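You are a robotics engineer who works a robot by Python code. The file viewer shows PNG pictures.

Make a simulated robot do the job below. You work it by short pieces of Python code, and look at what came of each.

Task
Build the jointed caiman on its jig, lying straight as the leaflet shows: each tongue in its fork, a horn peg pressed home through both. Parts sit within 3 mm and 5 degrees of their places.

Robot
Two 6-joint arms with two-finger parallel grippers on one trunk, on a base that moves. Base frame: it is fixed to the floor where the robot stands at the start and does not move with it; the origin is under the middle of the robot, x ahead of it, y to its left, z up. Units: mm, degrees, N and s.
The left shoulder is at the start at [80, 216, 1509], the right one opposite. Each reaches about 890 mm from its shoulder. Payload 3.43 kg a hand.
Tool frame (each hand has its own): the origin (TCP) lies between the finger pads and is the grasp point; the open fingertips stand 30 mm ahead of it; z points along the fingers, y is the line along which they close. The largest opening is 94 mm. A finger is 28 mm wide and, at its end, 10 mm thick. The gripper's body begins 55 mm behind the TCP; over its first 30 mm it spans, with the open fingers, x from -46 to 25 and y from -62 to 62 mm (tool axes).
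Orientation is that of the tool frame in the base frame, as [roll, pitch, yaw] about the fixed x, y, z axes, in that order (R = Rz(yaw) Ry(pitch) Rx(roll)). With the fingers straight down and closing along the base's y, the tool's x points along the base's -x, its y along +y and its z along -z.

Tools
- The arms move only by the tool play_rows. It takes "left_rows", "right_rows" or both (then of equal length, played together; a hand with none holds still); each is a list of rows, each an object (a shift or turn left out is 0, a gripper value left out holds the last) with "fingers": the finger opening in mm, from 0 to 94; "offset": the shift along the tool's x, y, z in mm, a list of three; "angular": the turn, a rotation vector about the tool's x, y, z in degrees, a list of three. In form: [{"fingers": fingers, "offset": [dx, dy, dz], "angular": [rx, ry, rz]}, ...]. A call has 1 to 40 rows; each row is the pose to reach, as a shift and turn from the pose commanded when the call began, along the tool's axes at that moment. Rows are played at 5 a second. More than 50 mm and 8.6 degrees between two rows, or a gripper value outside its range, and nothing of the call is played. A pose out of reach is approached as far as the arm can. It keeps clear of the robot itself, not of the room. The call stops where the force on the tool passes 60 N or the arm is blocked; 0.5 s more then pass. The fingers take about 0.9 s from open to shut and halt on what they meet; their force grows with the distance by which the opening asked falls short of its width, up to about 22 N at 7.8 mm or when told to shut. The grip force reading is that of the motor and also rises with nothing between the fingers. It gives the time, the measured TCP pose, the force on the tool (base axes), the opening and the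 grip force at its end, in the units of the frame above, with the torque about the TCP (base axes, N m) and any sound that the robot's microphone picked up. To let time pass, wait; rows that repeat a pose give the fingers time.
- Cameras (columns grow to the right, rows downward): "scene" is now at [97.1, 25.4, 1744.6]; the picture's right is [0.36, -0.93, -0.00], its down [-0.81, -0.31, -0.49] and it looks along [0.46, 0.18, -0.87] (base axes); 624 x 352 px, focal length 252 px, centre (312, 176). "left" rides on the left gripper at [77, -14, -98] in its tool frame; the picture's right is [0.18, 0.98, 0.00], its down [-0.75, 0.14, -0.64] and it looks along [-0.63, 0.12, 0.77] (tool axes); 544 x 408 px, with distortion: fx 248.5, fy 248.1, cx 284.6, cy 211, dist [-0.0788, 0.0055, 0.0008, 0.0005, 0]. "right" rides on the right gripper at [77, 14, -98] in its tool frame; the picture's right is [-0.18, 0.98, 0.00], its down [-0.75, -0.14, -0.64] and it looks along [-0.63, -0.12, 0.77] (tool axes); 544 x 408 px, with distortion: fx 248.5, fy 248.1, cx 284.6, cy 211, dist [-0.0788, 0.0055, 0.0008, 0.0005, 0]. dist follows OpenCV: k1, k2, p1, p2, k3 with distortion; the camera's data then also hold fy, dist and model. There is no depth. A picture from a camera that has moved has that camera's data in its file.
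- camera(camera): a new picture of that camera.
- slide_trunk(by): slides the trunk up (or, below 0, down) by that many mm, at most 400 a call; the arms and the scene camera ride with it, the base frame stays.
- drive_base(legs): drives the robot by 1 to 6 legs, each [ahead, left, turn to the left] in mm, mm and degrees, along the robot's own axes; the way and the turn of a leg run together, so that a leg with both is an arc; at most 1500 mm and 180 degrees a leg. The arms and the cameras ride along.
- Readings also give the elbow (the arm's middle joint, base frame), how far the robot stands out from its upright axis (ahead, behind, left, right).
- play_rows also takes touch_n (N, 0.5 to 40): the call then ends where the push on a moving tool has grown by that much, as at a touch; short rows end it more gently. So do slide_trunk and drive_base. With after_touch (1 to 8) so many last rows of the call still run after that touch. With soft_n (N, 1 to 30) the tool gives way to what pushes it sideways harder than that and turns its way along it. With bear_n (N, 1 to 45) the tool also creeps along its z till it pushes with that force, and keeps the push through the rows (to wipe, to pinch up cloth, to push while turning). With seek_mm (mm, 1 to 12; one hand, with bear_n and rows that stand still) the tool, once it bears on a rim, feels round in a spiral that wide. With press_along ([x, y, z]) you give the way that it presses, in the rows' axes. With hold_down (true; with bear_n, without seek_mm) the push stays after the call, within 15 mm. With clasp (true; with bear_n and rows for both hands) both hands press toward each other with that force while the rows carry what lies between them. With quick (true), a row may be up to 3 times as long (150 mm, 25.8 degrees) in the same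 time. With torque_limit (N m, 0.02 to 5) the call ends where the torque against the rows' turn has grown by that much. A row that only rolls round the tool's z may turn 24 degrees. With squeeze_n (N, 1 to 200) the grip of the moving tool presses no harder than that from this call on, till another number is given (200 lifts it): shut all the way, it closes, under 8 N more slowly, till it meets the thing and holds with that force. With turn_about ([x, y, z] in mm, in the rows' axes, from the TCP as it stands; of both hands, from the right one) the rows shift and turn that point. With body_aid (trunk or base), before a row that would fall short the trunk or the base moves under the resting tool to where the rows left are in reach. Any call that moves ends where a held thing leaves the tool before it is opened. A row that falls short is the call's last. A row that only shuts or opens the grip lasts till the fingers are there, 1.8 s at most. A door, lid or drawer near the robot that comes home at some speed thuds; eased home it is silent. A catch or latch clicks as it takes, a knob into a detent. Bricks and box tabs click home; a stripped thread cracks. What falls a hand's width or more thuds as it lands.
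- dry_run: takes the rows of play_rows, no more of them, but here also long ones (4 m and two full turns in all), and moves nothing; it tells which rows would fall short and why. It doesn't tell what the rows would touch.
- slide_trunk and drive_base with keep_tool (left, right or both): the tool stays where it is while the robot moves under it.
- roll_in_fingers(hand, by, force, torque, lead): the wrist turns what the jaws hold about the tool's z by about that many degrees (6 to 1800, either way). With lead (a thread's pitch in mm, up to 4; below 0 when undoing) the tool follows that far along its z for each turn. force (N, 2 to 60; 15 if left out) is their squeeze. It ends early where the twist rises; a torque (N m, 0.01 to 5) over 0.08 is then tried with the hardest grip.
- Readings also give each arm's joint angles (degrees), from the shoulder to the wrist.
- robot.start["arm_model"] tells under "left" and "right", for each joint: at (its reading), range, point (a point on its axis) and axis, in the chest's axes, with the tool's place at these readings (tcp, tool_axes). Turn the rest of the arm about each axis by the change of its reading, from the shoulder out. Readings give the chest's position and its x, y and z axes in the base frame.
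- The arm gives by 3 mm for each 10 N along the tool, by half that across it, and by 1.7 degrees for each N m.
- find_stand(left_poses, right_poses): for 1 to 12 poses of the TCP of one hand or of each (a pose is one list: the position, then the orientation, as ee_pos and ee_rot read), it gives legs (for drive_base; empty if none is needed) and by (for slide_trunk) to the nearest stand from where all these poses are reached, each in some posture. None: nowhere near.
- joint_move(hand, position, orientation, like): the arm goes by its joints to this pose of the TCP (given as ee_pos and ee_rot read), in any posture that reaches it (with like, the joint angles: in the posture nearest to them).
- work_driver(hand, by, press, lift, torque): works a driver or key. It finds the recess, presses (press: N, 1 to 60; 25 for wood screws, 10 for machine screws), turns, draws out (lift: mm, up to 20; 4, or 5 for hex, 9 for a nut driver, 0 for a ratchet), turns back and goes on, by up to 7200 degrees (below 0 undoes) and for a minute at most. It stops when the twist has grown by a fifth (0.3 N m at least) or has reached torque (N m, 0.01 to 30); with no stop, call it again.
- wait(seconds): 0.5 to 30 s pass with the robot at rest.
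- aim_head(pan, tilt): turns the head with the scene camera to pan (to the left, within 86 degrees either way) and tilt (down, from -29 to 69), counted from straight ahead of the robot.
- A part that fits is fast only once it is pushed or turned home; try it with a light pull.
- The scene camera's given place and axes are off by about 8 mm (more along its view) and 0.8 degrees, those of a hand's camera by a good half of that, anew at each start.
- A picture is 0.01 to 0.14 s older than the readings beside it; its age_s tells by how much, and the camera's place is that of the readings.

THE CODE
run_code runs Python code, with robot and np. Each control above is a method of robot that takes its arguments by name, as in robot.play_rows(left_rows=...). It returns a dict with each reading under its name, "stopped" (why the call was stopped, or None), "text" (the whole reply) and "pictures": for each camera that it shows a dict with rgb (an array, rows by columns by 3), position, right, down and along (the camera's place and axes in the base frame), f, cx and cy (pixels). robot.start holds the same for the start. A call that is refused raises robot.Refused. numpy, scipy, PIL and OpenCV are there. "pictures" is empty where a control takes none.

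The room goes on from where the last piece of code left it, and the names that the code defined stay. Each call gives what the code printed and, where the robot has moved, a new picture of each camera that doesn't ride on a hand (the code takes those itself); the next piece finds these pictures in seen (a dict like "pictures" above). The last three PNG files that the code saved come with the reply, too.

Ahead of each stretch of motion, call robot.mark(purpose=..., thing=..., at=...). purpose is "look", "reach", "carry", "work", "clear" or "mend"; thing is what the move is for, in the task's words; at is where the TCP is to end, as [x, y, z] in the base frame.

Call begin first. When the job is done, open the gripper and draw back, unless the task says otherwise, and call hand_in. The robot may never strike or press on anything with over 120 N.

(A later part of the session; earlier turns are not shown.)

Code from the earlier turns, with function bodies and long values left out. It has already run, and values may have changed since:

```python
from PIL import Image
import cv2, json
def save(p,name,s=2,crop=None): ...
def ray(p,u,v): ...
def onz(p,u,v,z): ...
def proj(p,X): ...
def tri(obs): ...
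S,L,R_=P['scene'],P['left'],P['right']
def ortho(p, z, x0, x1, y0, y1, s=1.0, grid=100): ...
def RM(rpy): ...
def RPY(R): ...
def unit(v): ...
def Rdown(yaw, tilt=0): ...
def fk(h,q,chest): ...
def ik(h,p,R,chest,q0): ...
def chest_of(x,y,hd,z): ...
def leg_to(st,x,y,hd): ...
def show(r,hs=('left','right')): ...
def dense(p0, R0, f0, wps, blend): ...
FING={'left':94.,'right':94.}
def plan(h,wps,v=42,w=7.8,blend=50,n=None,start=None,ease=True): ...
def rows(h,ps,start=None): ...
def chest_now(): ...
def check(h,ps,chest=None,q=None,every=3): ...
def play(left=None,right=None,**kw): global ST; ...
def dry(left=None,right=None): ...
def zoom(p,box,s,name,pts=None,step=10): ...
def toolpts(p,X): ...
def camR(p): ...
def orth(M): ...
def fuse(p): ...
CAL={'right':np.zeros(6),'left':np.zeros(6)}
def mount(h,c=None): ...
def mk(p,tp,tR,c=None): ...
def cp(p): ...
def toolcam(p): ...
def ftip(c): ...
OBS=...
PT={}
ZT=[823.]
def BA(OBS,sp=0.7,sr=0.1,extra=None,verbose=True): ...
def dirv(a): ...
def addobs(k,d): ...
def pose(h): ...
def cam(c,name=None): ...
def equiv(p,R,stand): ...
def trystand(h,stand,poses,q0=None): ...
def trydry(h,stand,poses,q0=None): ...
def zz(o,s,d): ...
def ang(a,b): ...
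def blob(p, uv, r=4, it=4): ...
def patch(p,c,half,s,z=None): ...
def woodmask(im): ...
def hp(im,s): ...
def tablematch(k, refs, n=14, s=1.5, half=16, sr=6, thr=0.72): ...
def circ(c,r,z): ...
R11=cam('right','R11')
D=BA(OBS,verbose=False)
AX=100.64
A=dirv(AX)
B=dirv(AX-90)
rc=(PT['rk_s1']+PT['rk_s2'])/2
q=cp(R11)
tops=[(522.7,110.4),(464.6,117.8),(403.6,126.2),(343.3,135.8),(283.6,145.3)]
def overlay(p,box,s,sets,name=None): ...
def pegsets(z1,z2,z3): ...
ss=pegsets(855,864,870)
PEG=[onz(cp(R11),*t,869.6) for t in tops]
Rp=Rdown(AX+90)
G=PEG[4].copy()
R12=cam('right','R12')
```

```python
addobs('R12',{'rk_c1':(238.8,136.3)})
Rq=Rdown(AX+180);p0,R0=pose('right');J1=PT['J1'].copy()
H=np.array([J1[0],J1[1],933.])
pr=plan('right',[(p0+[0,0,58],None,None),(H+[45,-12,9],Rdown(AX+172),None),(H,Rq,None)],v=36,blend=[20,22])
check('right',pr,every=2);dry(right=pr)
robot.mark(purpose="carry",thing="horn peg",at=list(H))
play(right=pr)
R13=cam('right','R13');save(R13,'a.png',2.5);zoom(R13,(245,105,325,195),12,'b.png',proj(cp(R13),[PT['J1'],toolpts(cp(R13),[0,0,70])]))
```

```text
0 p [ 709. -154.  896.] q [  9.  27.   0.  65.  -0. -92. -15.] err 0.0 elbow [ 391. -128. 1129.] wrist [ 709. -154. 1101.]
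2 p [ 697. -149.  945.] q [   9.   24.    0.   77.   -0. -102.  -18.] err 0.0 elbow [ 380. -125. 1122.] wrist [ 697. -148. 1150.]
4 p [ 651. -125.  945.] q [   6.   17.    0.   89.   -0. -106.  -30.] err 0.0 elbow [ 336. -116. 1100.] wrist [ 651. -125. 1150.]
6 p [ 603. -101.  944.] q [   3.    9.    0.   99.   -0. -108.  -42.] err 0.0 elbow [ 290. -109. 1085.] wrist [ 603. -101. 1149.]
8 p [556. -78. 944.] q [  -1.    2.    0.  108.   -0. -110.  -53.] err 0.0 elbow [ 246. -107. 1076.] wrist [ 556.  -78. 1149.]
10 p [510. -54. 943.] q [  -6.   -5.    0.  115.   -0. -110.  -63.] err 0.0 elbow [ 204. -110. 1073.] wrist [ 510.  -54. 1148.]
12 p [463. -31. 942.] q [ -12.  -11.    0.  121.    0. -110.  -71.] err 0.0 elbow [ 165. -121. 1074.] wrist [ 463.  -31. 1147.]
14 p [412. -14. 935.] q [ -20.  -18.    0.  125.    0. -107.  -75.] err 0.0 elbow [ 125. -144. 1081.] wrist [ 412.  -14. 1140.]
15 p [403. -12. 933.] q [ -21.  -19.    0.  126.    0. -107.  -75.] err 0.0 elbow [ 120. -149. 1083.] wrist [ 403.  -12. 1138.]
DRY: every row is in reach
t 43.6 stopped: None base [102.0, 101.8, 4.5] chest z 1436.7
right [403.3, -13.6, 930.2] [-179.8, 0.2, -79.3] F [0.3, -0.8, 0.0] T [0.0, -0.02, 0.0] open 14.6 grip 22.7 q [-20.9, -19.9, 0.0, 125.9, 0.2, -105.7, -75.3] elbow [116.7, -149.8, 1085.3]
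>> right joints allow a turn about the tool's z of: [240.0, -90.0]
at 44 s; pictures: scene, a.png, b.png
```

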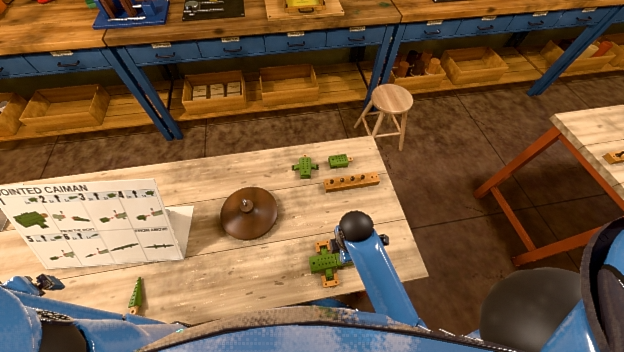

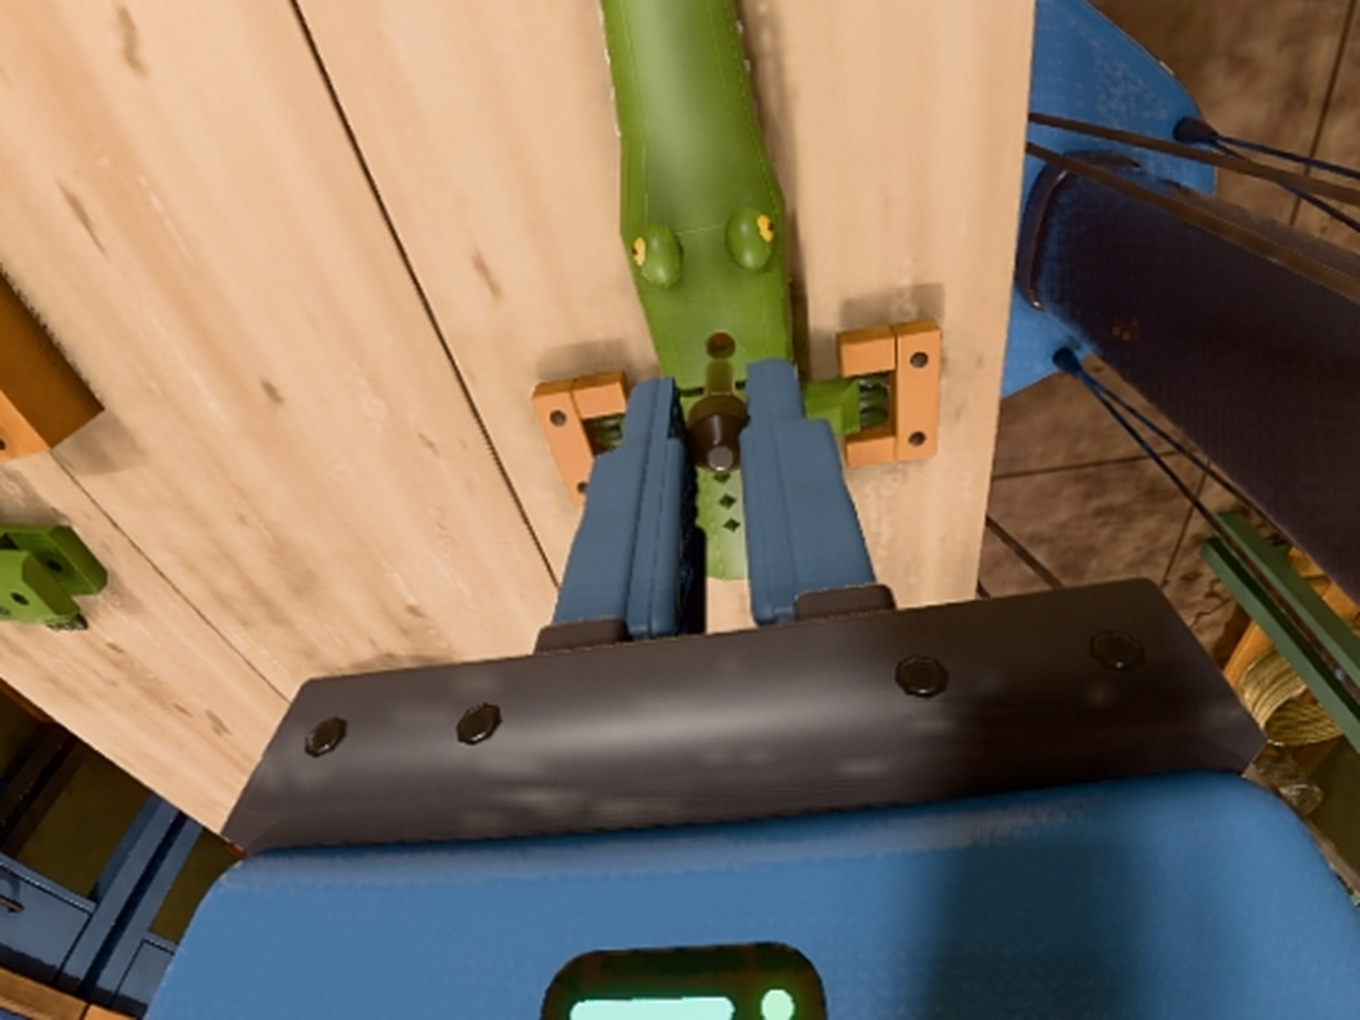

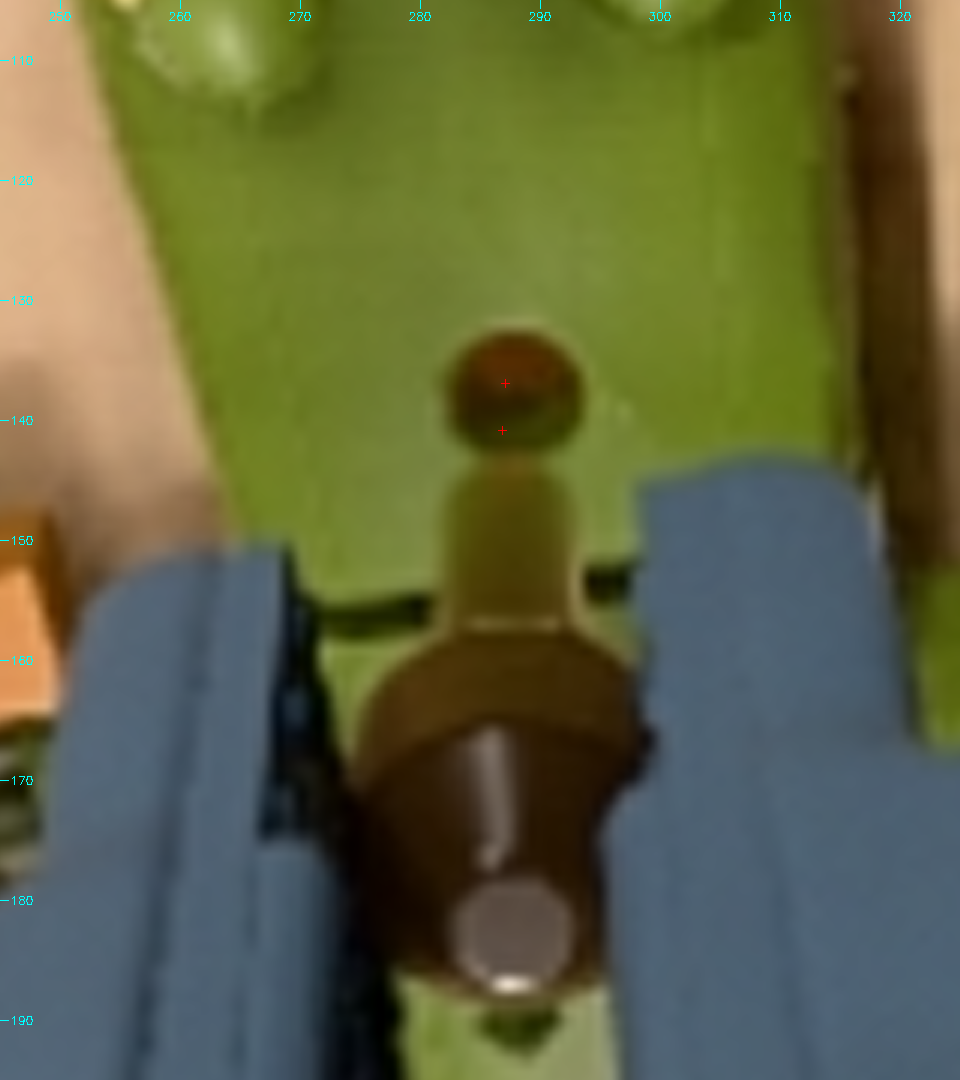

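```python
addobs('R13',{'J1':(287.8,137.7),'j_nr':blob(R13,(367.5,143.5),5),'j_nl':blob(R13,(366.7,175.2),5),'j_fr':blob(R13,(223,166.7),5)})
addobs('R13',{'e_a':(255.3,100.0),'e_b':(305.8,90.7)});addobs('R10',{'e_a':(316.0,171.7),'e_b':(268.9,179.2)})
tablematch('R13',['R8','R10','R7'],thr=.85)
D=BA(OBS,verbose=False);print(ZT,CAL['right'],{k:np.abs(D[k][2]).max().round(2) for k in('R7','R8','R9','R10','R11','R12','R13')})
print(PT['J1'],R13['fit'][0],RPY(R13['fit'][1]),R12['fit'][0])
def intool(p,uv,z): return onz(toolcam(p),*uv,z)
zt_=R12['fit'][0][2]-869.6
pt=intool(R13,(287.7,182.8),zt_);print('peg top in tool',pt,'from rack',R12['fit'][1].T@(onz(cp(R11),*tops[4],869.6)-R12['fit'][0]))
tp,tR=R13['fit'];print('hole in tool',tR.T@(PT['J1']-tp))
def tcirc(c,r,z): return toolpts(cp(R13),circ(c,r,z))
overlay(R13,(265,125,310,195),16,[(tcirc(pt,3.2,zt_),(255,255,0)),(tcirc(pt,8,zt_+5.6),(0,255,255)),(tcirc(pt,7.5,zt_+14.6),(255,0,0)),(tcirc(pt,3.8,zt_+40),(0,255,0)),(tcirc(pt,2,zt_+46),(255,0,255))],'a.png');
```

```text
R8 [483. -27.] d [-0.9  0.1] ncc 0.99
   R8 [455.  -8.] d [-1.   0.6] ncc 0.89
   R8 [351. -47.] d [-0.9  0.2] ncc 0.93
   R10 [577.  16.] d [-1.4  0.5] ncc 1.00
   R10 [520.  41.] d [-1.   0.3] ncc 0.98
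   R10 [590. -57.] d [-1.7  0.8] ncc 0.97
   R7 [557. 137.] d [-1.   0.9] ncc 0.98
   R7 [619.  82.] d [-1.1  0.7] ncc 0.97
   R7 [520.  41.] d [-0.9  0.3] ncc 0.98
[np.float64(817.7205053959407)] [-4.65 -3.4   1.5   0.31  0.38 -0.09] {'R7': np.float64(0.71), 'R8': np.float64(0.18), 'R9': np.float64(0.2), 'R10': np.float64(0.22), 'R11': np.float64(0.65), 'R12': np.float64(0.1), 'R13': np.float64(0.24)}
[403.45 -12.14 851.13] [404.06 -14.1  930.49] [-179.8     0.19  -79.47] [ 708.71 -153.78  887.61]
peg top in tool [-1.55 -0.36 18.01] from rack [-1.16 -0.01 18.01]
hole in tool [-1.78  0.51 79.37]
at 44 s; pictures: a.png
```

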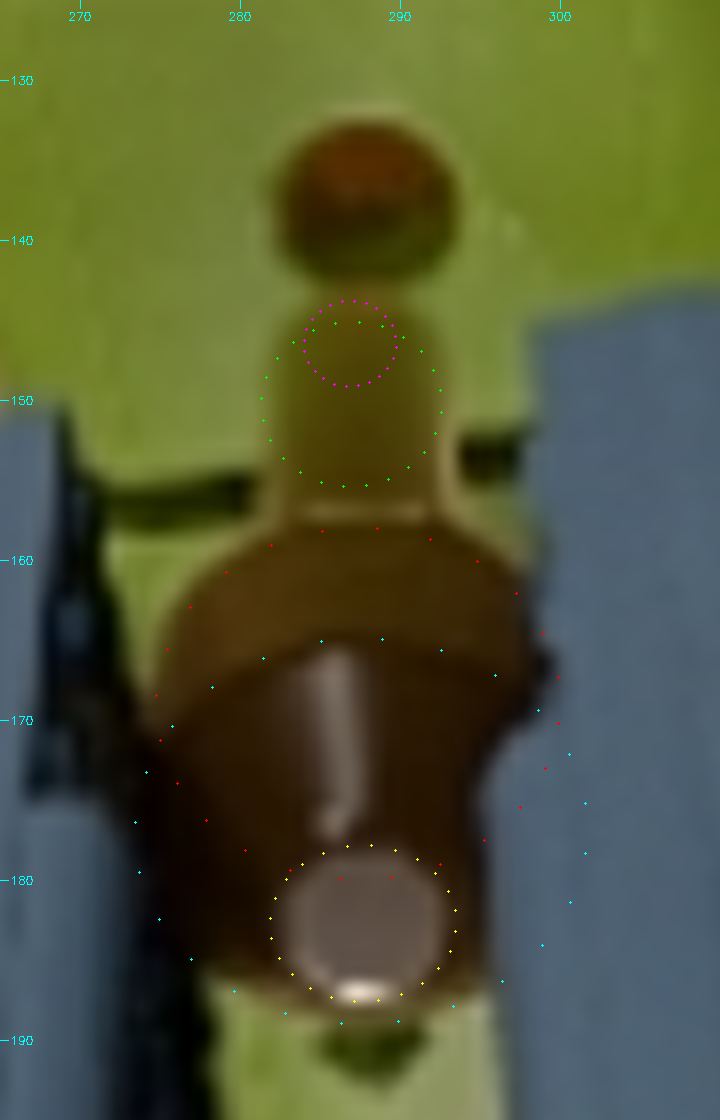

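```python
tp,tR=pose('right');off=np.array([-1.4,0,0]);Rq=Rdown(RPY(tR)[2])
T=PT['J1']-Rq@(off+[0,0,32.6]);print(T)
T1=T+[0,0,38]
pr=plan('right',[(T1,Rq,None),(T-[0,0,3],Rq,None)],v=4.5,blend=1,ease=False)
robot.mark(purpose="work",thing="horn peg",at=list(T))
play(right=pr,touch_n=12)
R14=cam('right','R14');zoom(R14,(225,100,355,220),8,'a.png');print(fuse(R14)[0])
```

```text
[403.71 -13.52 883.73]
t 46.4 stopped: None base [102.0, 101.8, 4.5] chest z 1437.6
right [403.2, -13.5, 884.9] [-179.9, -0.1, -79.2] F [-0.5, -1.0, 7.1] T [-0.05, 0.02, 0.0] open 14.6 grip 22.2 q [-21.3, -20.4, 0.0, 118.0, -0.1, -97.5, -75.2] elbow [115.7, -151.6, 1082.9]
>> right joints allow a turn about the tool's z of: [240.0, -90.0]
>> heard: snap
[402.78 -13.   885.16]
at 46 s; pictures: scene, a.png
```

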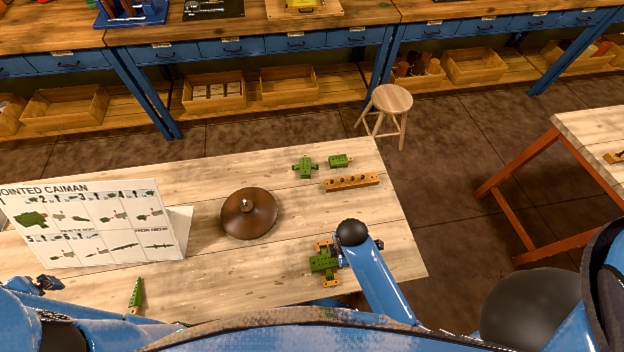

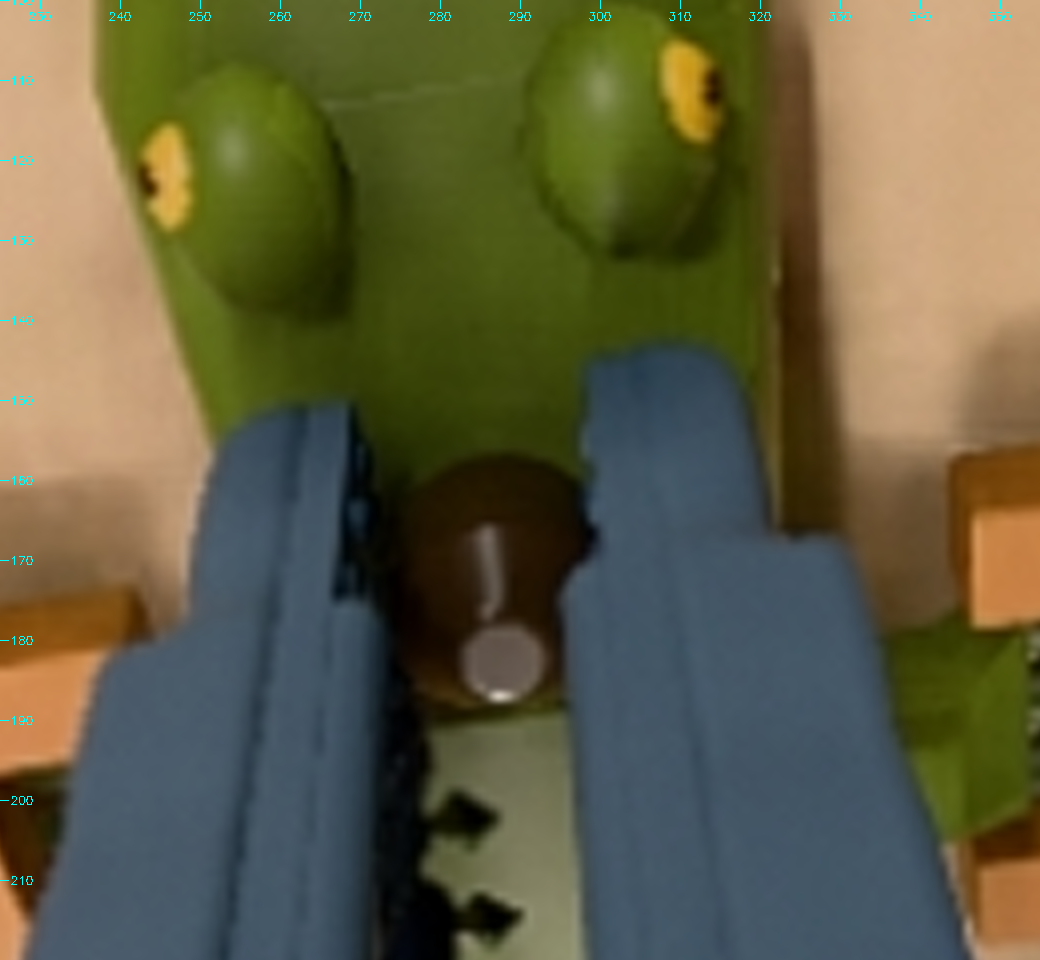

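```python
def step(h,offs,f=None,**kw):
    # small steps in base axes from the commanded pose
    p0,R0=pose(h);return play(**{h:[(p0+np.array(o,float),R0,FING[h] if f is None else f) for o in offs]},**kw)
robot.mark(purpose="work",thing="horn peg",at=[403.4,-13.3,884])
step('right',[(0,0,-2),(0,0,-4),(0,0,-4)])
R15=cam('right','R15');print(fuse(R15)[0])
```

```text
t 47.1 stopped: None base [102.0, 101.8, 4.5] chest z 1437.7
right [402.3, -13.4, 883.2] [-179.9, -0.1, -79.2] F [-0.3, -1.9, 16.6] T [-0.03, 0.11, 0.0] open 14.6 grip 22.2 q [-21.2, -20.3, 0.0, 117.7, -0.1, -97.3, -75.3] elbow [115.7, -151.6, 1082.9]
>> right joints allow a turn about the tool's z of: [240.0, -90.0]
[403.33 -13.02 883.53]
at 47 s; pictures: scene
```

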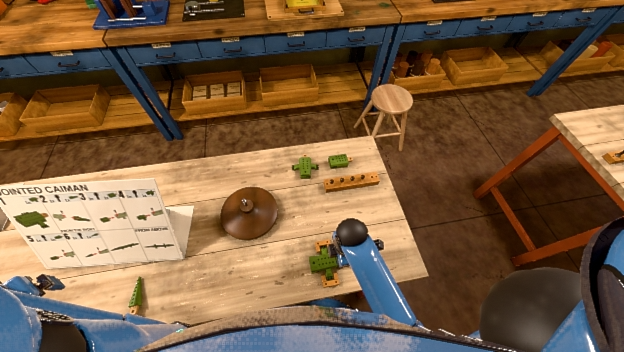

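```python
def shift(pa,pb,box):
    x0,y0,x1,y1=box;a=cv2.cvtColor(pa['rgb'],cv2.COLOR_RGB2GRAY).astype(np.float32);b=cv2.cvtColor(pb['rgb'],cv2.COLOR_RGB2GRAY).astype(np.float32)
    W=np.array([[1,0,x0],[0,1,y0]],np.float32)
    try: cc,W=cv2.findTransformECC(a[y0:y1,x0:x1],b,W,cv2.MOTION_TRANSLATION,(3,100,1e-5),None,3)
    except cv2.error: return None
    return np.array([W[0,2]-x0,W[1,2]-y0]).round(2),round(cc,2)
print('press: eyeL',shift(R14,R15,(240,110,262,135)),'eyeR',shift(R14,R15,(297,100,320,125)),'peg',shift(R14,R15,(280,174,295,190)),'jig',shift(R14,R15,(345,150,400,200)))
step('right',[(0,0,3),(0,0,5.5),(0,0,7.5),(0,0,7.5),(0,0,7.5)])
R16=cam('right','R16');print(fuse(R16)[0])
print('pull: eyeL',shift(R15,R16,(240,110,262,135)),'eyeR',shift(R15,R16,(297,100,320,125)),'peg',shift(R15,R16,(280,174,295,190)),'jig',shift(R15,R16,(345,150,400,200)),'scute',shift(R15,R16,(278,196,294,220)))
zoom(R16,(225,100,385,220),7,'a.png');
```

```text
press: eyeL (array([-0.22,  0.64], dtype=float32), 0.99) eyeR (array([0.23, 0.4 ], dtype=float32), 0.99) peg (array([-0.05, -0.01], dtype=float32), 1.0) jig (array([0.39, 0.73], dtype=float32), 1.0)
t 48.2 stopped: None base [102.0, 101.9, 4.5] chest z 1436.9
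right [403.2, -14.6, 885.1] [-179.9, 0.0, -79.1] F [-0.6, -0.9, -1.4] T [0.04, 0.0, -0.01] open 14.6 grip 21.9 q [-21.2, -20.5, 0.0, 118.1, 0.0, -97.6, -75.3] elbow [114.5, -149.9, 1086.8]
>> right joints allow a turn about the tool's z of: [240.0, -90.0]
[403.25 -13.9  885.09]
pull: eyeL (array([ 0.06, -0.  ], dtype=float32), 1.0) eyeR (array([ 0.01, -0.02], dtype=float32), 1.0) peg (array([-0.02, -0.08], dtype=float32), 0.99) jig (array([-0.76, -1.11], dtype=float32), 1.0) scute (array([-0.02, -0.65], dtype=float32), 0.99)
at 48 s; pictures: scene, a.png
```

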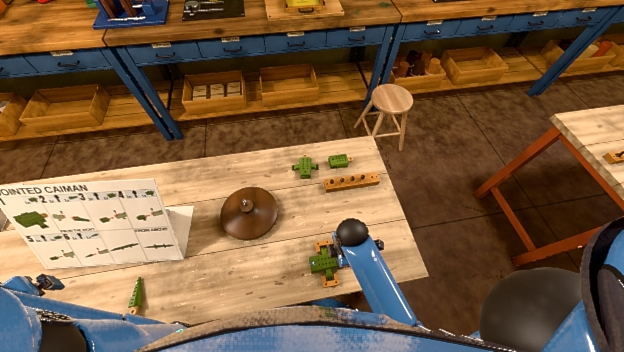

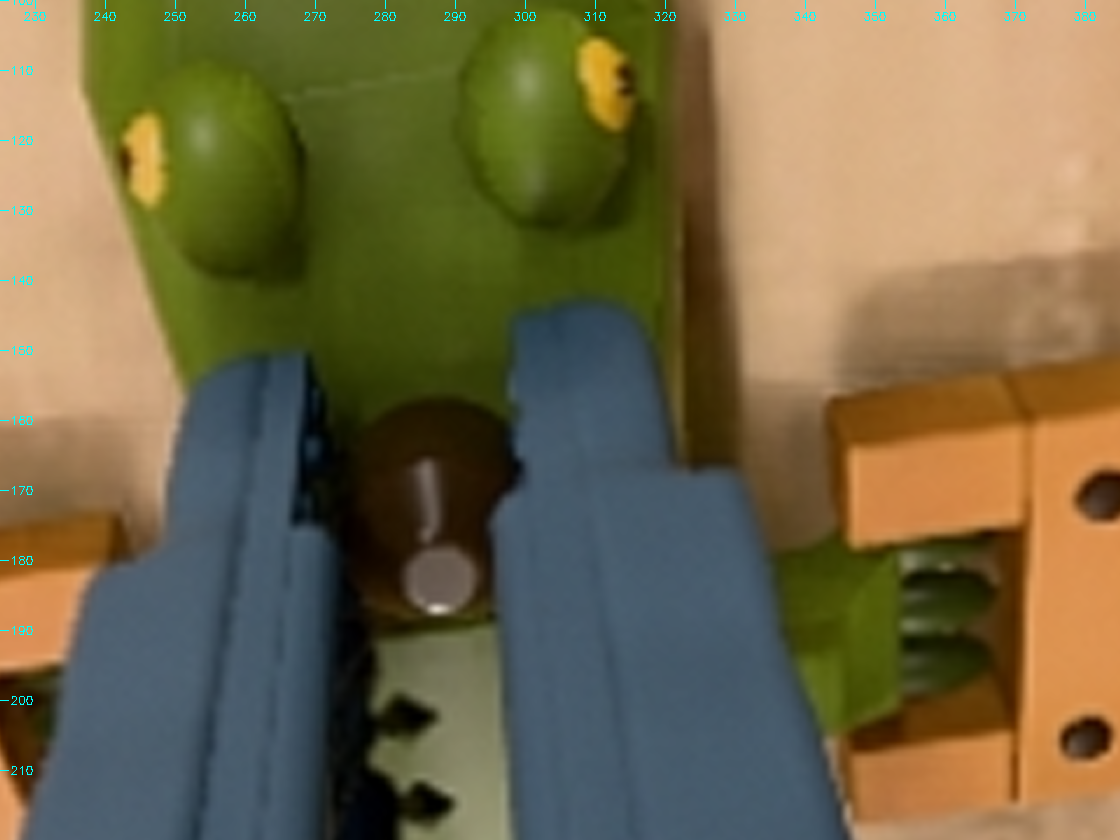

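```python
by=ang(PT['b_hole'],PT['b_tongue']);print(by,ang(PT['b_m1'],PT['b_m4']),np.linalg.norm((PT['b_hole']-PT['b_tongue'])[:2]))
Gb=PT['b_hole']+27*dirv(by);Gb[2]=853;Rb=Rdown(by)
p0,R0=pose('right');p1=p0-[0,0,2.2]
pre=Gb+[0,0,90]
pa=[(p1,R0,0),(p1,R0,26)]
FING['right']=26
pb=plan('right',[(p1+[0,0,42],None,26),(pre,Rb,72)],v=42,blend=25,start=(p1,R0))
check('right',pb,every=2);dry(right=pa+pb)
robot.mark(purpose="clear",thing="horn peg",at=list(p1+[0,0,42]))
play(right=pa)
robot.mark(purpose="reach",thing="caiman's belly",at=list(pre))
play(right=pb)
R17=cam('right','R17');save(R17,'a.png',2.5)
zoom(R17,(230,70,340,190),9,'b.png',proj(cp(R17),[PT[k] for k in PT if k.startswith('b_')]));
```

```text
-79.65950968369178 -79.36814579069164 74.520332480706
0 p [403. -14. 893.] q [-21. -20.   0. 119.  -0. -99. -75.] err 0.0 elbow [ 115. -151. 1085.] wrist [ 403.  -14. 1098.]
2 p [448. -16. 927.] q [ -17.  -13.    0.  120.   -0. -107.  -80.] err 0.0 elbow [ 154. -128. 1076.] wrist [ 448.  -16. 1132.]
4 p [524. -20. 931.] q [ -11.   -2.    0.  110.   -0. -108.  -85.] err 0.0 elbow [ 222. -105. 1074.] wrist [ 524.  -20. 1136.]
6 p [601. -23. 934.] q [  -8.   10.    0.   96.    0. -106.  -88.] err 0.0 elbow [ 293.  -91. 1086.] wrist [ 601.  -23. 1139.]
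8 p [677. -27. 938.] q [  -6.   22.    0.   80.    0. -102.  -90.] err 0.0 elbow [ 364.  -82. 1114.] wrist [ 677.  -27. 1143.]
10 p [755. -30. 941.] q [ -4.  36.   0.  57.   0. -93. -92.] err 0.0 elbow [ 439.  -76. 1166.] wrist [ 755.  -30. 1146.]
12 p [792. -32. 943.] q [ -3.  46.   0.  39.   0. -85. -93.] err 0.0 elbow [ 481.  -74. 1211.] wrist [ 792.  -32. 1148.]
DRY: every row is in reach
t 49.1 stopped: None base [102.0, 101.8, 4.5] chest z 1436.9
right [403.5, -13.1, 884.2] [-179.9, 0.0, -79.1] F [0.6, 0.1, 0.5] T [-0.01, 0.03, 0.0] open 25.8 grip 0.5 q [-21.2, -20.4, 0.0, 117.8, 0.0, -97.4, -75.3] elbow [112.1, -149.3, 1085.7]
>> right joints allow a turn about the tool's z of: [240.0, -90.0]
t 52.3 stopped: None base [101.9, 101.8, 4.5] chest z 1436.9
right [793.1, -32.2, 941.0] [179.9, 0.1, -79.8] F [0.8, -0.2, 0.9] T [0.0, 0.03, 0.0] open 71.2 grip 0.0 q [-3.1, 46.8, 0.0, 37.2, 0.1, -84.2, -92.6] elbow [483.8, -74.5, 1215.8]
>> right joints allow a turn about the tool's z of: [260.0, -80.0]
at 52 s; pictures: scene, a.png, b.png
```

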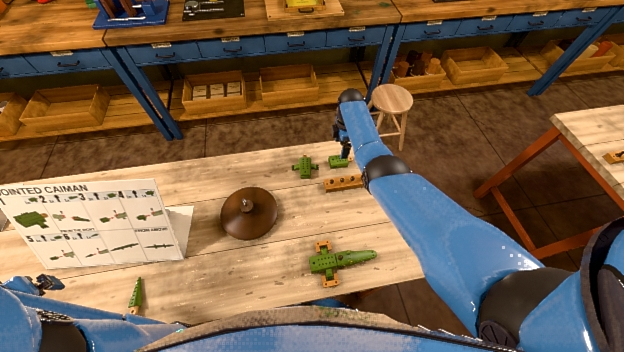

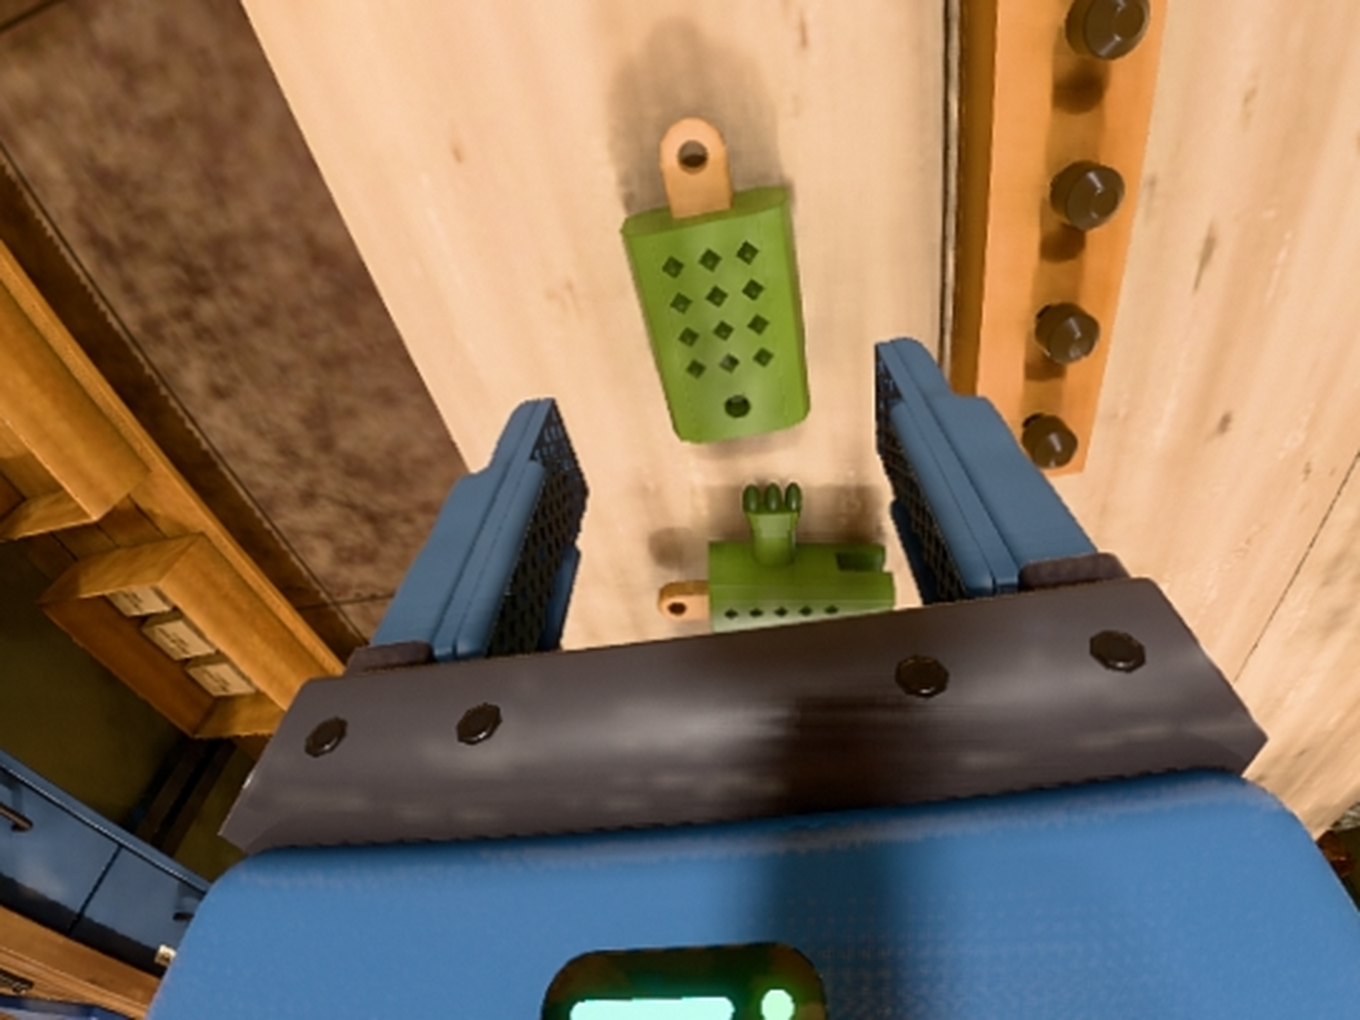

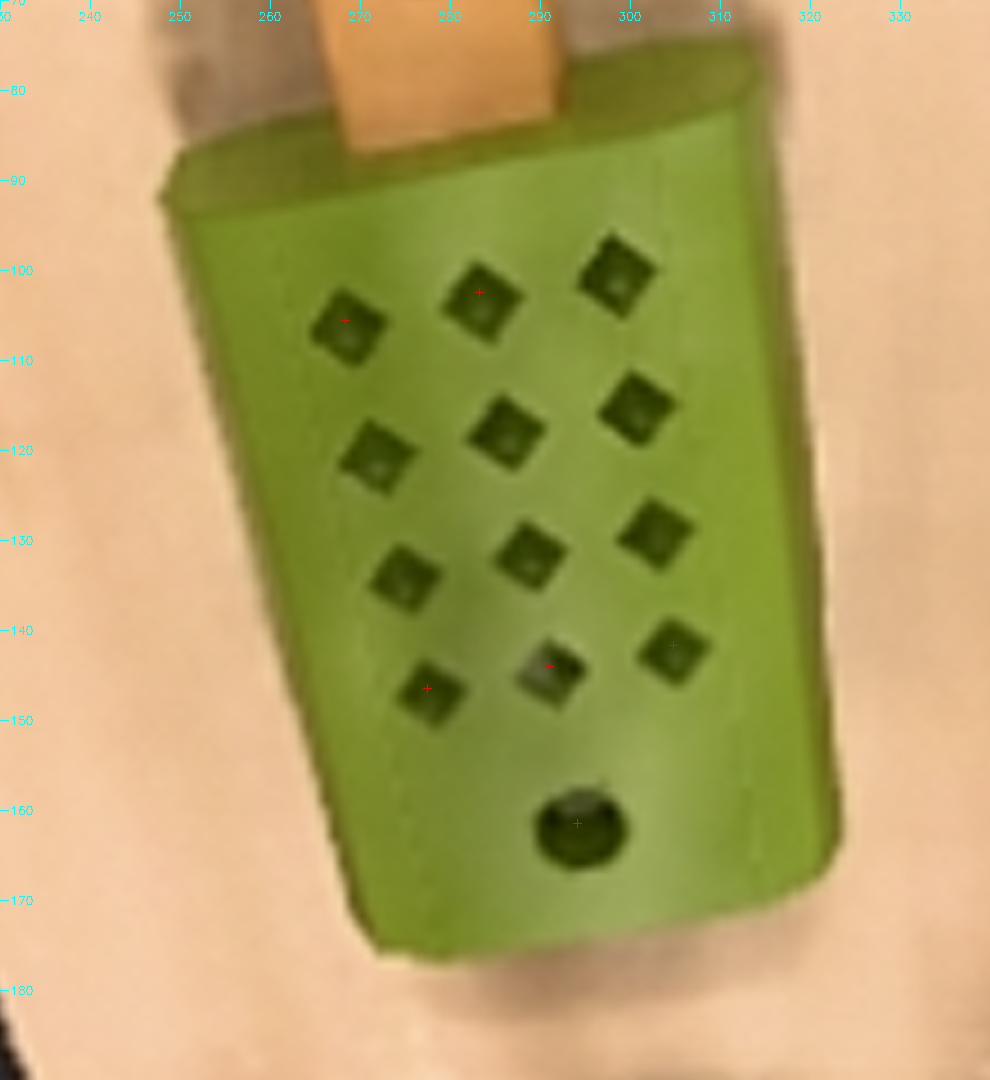

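```python
addobs('R17',zz((230,70),9,{'b_f4':(348,328),'b_m4':(483,302),'b_f1':(432,694),'b_m1':(552,673),'b_n1':(674,653),'b_hole':(581,829)}))
robot.mark(purpose="reach",thing="caiman's belly",at=list(Gb))
ST=robot.slide_trunk(by=-88);show(ST,['right'])
R18=cam('right','R18');p0,R0=pose('right');print(p0,Gb)
d=(Gb-p0)@R0[:,1];print('side',d)
play(right=[(p0+np.clip(d,-2,2)*R0[:,1],R0,0)])
R19=cam('right','R19');print(fuse(R19)[0]);save(R19,'a.png',2.5);zoom(R19,(215,40,355,240),6,'b.png');zoom(R17,(255,40,300,90),14,'c.png');
```

```text
t 54.0 stopped: None base [102.0, 101.9, 4.5] chest z 1351.6
right [791.2, -31.9, 852.9] [179.9, 0.1, -79.8] F [0.5, 0.4, 0.3] T [-0.03, 0.0, -0.01] open 71.2 grip 0.0 q [-3.2, 46.9, 0.0, 36.6, 0.1, -83.6, -92.5] elbow [483.7, -72.7, 1127.8]
[792.85 -32.3  853.38] [791.76 -32.1  853.  ]
side 1.0448073749241047
t 55.3 stopped: None base [102.0, 101.8, 4.5] chest z 1351.6
right [791.3, -34.1, 852.7] [-180.0, 0.1, -79.8] F [-0.1, -1.4, 0.6] T [-0.01, -0.04, 0.0] open 51.2 grip 22.4 q [-3.1, 46.2, 0.0, 37.9, 0.1, -84.1, -92.6] elbow [483.3, -74.7, 1130.4]
>> right joints allow a turn about the tool's z of: [260.0, -80.0]
[791.41 -34.01 852.96]
at 55 s; pictures: scene, a.png, b.png, c.png
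```

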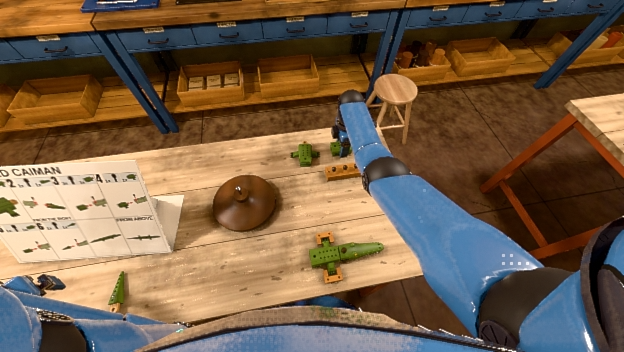

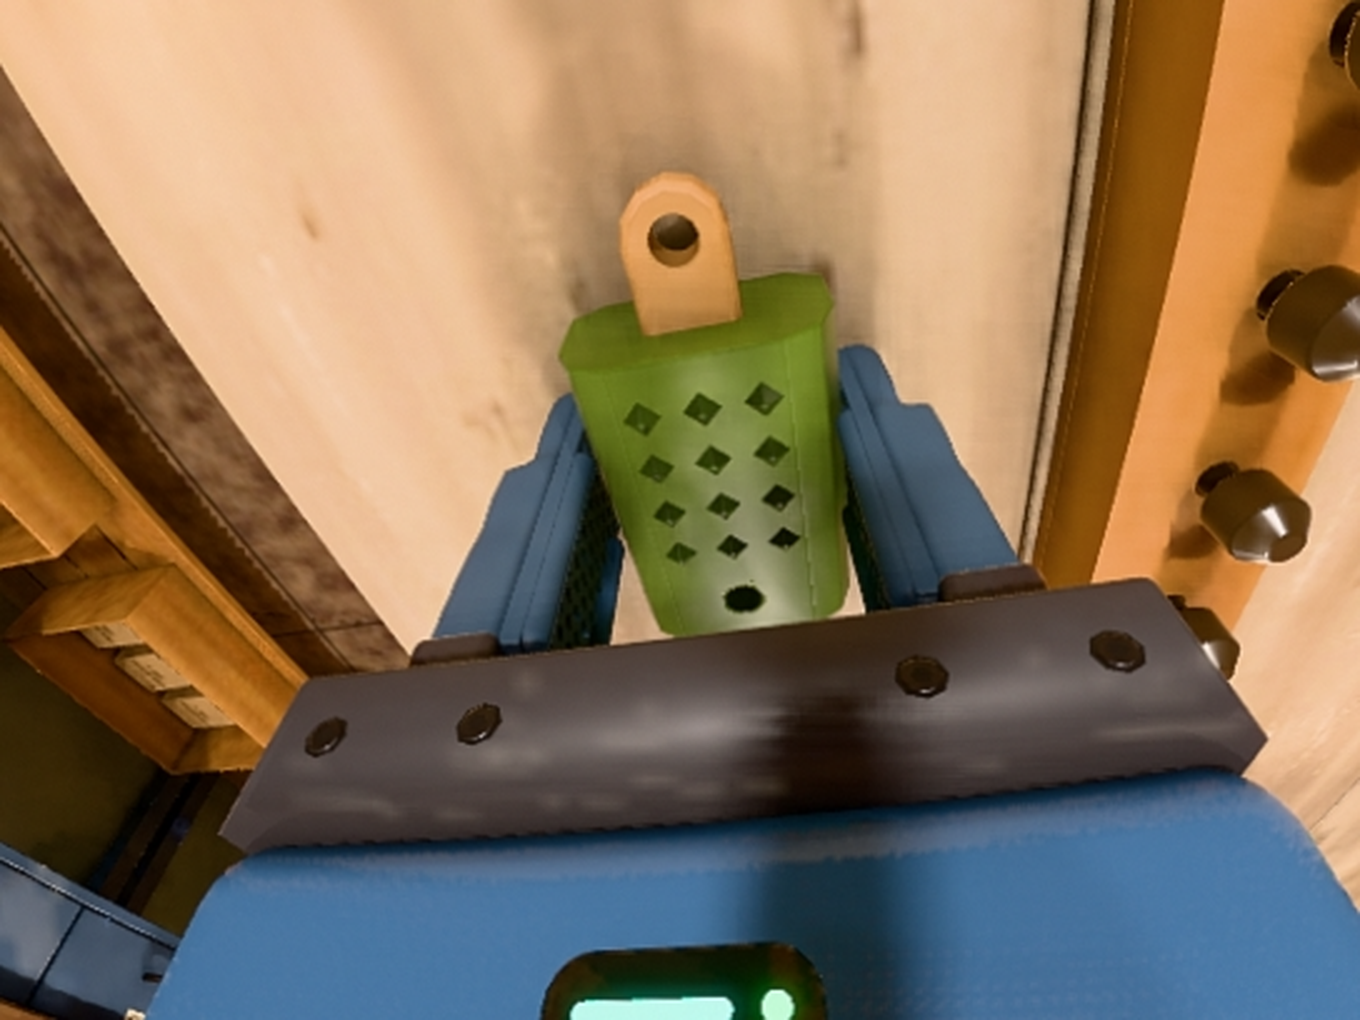

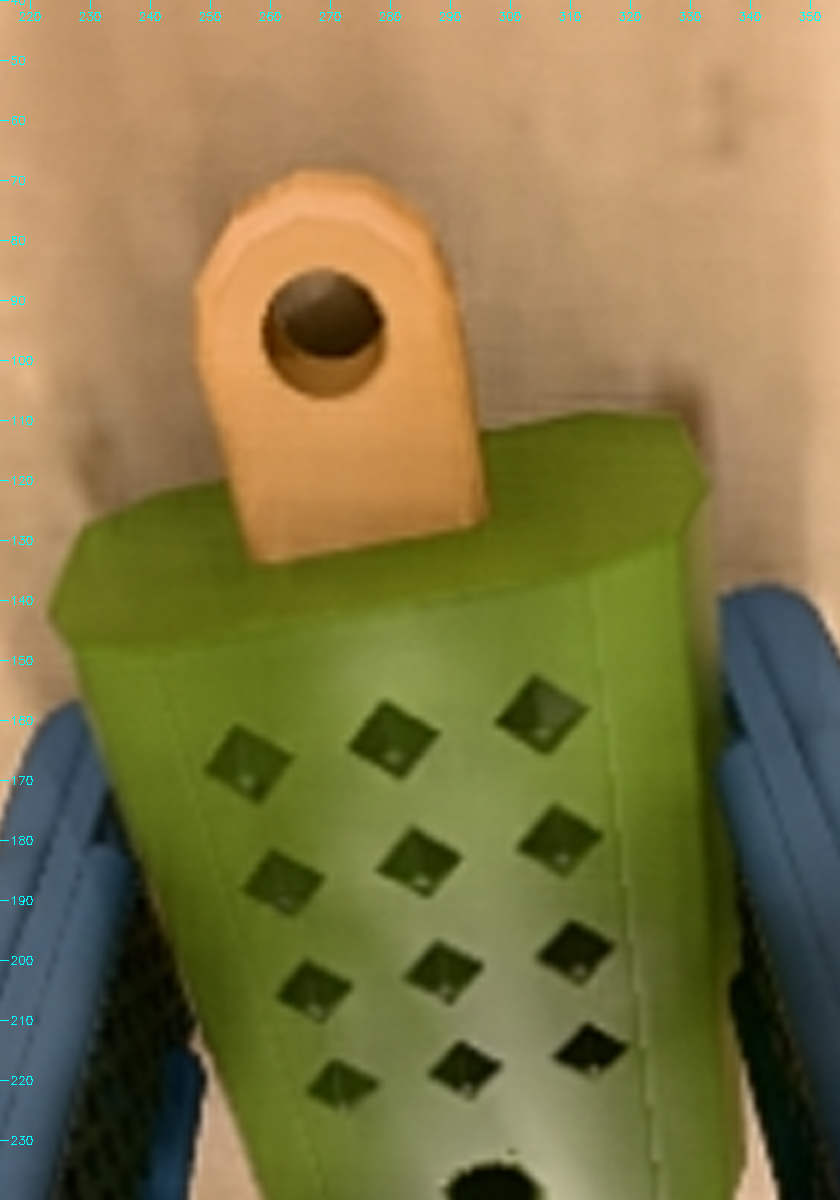

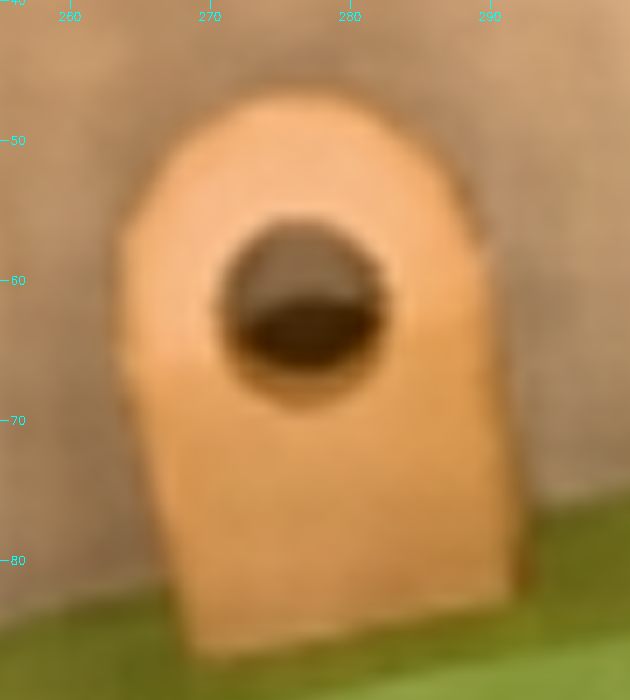

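```python
addobs('R17',{'b_tongue':(276.5,62.4)})
tablematch('R19',['R17','R7'],thr=.8);tablematch('R17',['R7','R11'],thr=.8)
pass
D=BA(OBS,verbose=False);print(ZT,CAL['right'],{k:np.abs(D[k][2]).max().round(2) for k in D if k in('R7','R17','R19')})
ZTG=np.mean([PT[k][2] for k in('b_tongue','hp_tongue')]);ZTOP=np.mean([PT[k][2] for k in('h_hole','b_hole','c_hole','tr_hole')]);print(ZTG,ZTOP,np.linalg.norm((PT['b_hole']-PT['b_tongue'])[:2]))
q=cp(R19);tp,tR=q['tp'],q['tR']
tg=onz(q,269.0,95.5,ZTG);fh=onz(q,297.2,239.2,ZTOP);m4=onz(q,280.6,163.2,ZTOP);m1=onz(q,292.5,218.2,ZTOP)
print(tp,tg,fh,np.linalg.norm((tg-fh)[:2]),ang(fh,tg),ang(m1,m4),RPY(tR))
def held(tp,tR,tg,fh): return dict(tg=tR.T@(tg-tp),fh=tR.T@(fh-tp),Rrel=RM([0,0,-ang(fh,tg)])@tR,z=tp[2],zt=tg[2])
BEL=held(tp,tR,tg,fh);print(BEL)
def place_pose(Hd,J,yaw):
    R=RM([0,0,yaw])@Hd['Rrel'];return np.array([J[0],J[1],Hd['zt']])-R@Hd['tg'],R
T,Rb=place_pose(BEL,PT['c_hole'],AX+180);print(T)
robot.mark(purpose="carry",thing="caiman's belly",at=list(T))
ST=robot.slide_trunk(by=80);show(ST,['right'])
pre=T+36*A+[0,0,9]
pr=plan('right',[((650,45,932),None,None),(pre+[50,22,40],None,None),(pre,Rb,None)],v=42,blend=40)
check('right',pr,every=2);dry(right=pr)
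```

```text
R17 [876. -78.] d [-0.1 -0.9] ncc 0.99
   R7 [876. -79.] d [-0.2  0.1] ncc 0.98
   R7 [876. -79.] d [-0.2  1.1] ncc 0.98
[np.float64(817.8043334707448)] [-4.62 -3.41  1.44  0.31  0.37 -0.09] {'R17': np.float64(0.18), 'R19': np.float64(0.09), 'R7': np.float64(0.74)}
839.5644078318039 851.8505594515468 74.65239825467246
[791.46 -33.81 853.03] [799.73 -79.24 839.56] [786.22  -5.2  851.85] 75.26496976469821 -79.6587082130297 -79.79861068607927 [179.91   0.1  -79.89]
{'tg': array([46.2 , -0.19, 13.38]), 'fh': array([-29.09,   0.13,   1.23]), 'Rrel': array([[ 1., -0., -0.],
       [-0., -1., -0.],
       [-0.,  0., -1.]]), 'z': np.float64(853.0305755885628), 'zt': np.float64(839.5644078318039)}
[379.33 116.59 853.03]
t 56.8 stopped: None base [102.0, 101.8, 4.5] chest z 1430.8
right [791.2, -33.2, 931.8] [179.9, 0.1, -79.8] F [-0.5, 0.5, -0.3] T [0.02, 0.01, 0.0] open 51.2 grip 22.0 q [-3.2, 46.3, 0.0, 37.7, 0.1, -84.1, -92.5] elbow [485.0, -72.9, 1206.0]
0 p [782. -28. 932.] q [ -4.  44.   0.  43.   0. -87. -92.] err 0.0 elbow [ 471.  -73. 1194.] wrist [ 782.  -28. 1137.]
2 p [720.   6. 932.] q [ -8.  31.   0.  66.   0. -97. -87.] err 0.0 elbow [ 408.  -64. 1138.] wrist [ 720.    6. 1137.]
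4 p [649.  46. 931.] q [ -15.   20.    0.   82.    0. -102.  -81.] err 0.0 elbow [ 349.  -59. 1104.] wrist [ 649.   45. 1136.]
6 p [578.  86. 923.] q [ -23.   12.    0.   92.    0. -104.  -73.] err 0.0 elbow [ 297.  -60. 1085.] wrist [ 579.   85. 1128.]
8 p [509. 125. 913.] q [ -33.    6.    0.   99.    0. -105.  -63.] err 0.0 elbow [ 257.  -67. 1074.] wrist [ 510.  125. 1118.]
10 p [438. 163. 903.] q [ -44.    2.    0.  102.    0. -103.  -51.] err 0.0 elbow [ 229.  -76. 1070.] wrist [ 439.  163. 1108.]
12 p [380. 155. 868.] q [-51.  -5.   0. 103.   0. -98. -45.] err 0.0 elbow [ 200. -109. 1067.] wrist [ 380.  155. 1073.]
13 p [373. 152. 862.] q [-52.  -6.   0. 103.   0. -97. -44.] err 0.0 elbow [ 196. -114. 1067.] wrist [ 373.  152. 1067.]
DRY: every row is in reach
at 57 s; pictures: scene
```

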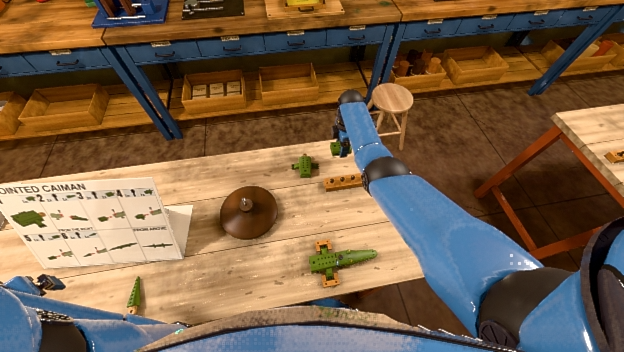

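```python
play(right=pr)
R20=cam('right','R20');save(R20,'a.png',2.5);zoom(R20,(190,0,350,140),8,'b.png',proj(cp(R20),[PT['c_hole']]));
```

```text
t 60.1 stopped: None base [102.0, 101.8, 4.5] chest z 1430.8
right [373.6, 152.1, 862.2] [179.6, -0.2, -79.5] F [0.7, -0.5, -1.5] T [-0.01, 0.03, 0.02] open 51.2 grip 21.9 q [-51.5, -6.2, 0.0, 103.0, 0.2, -97.2, -44.6] elbow [197.2, -115.2, 1069.0]
>> right joints allow a turn about the tool's z of: [210.0, -120.0]
at 60 s; pictures: scene, a.png, b.png
```

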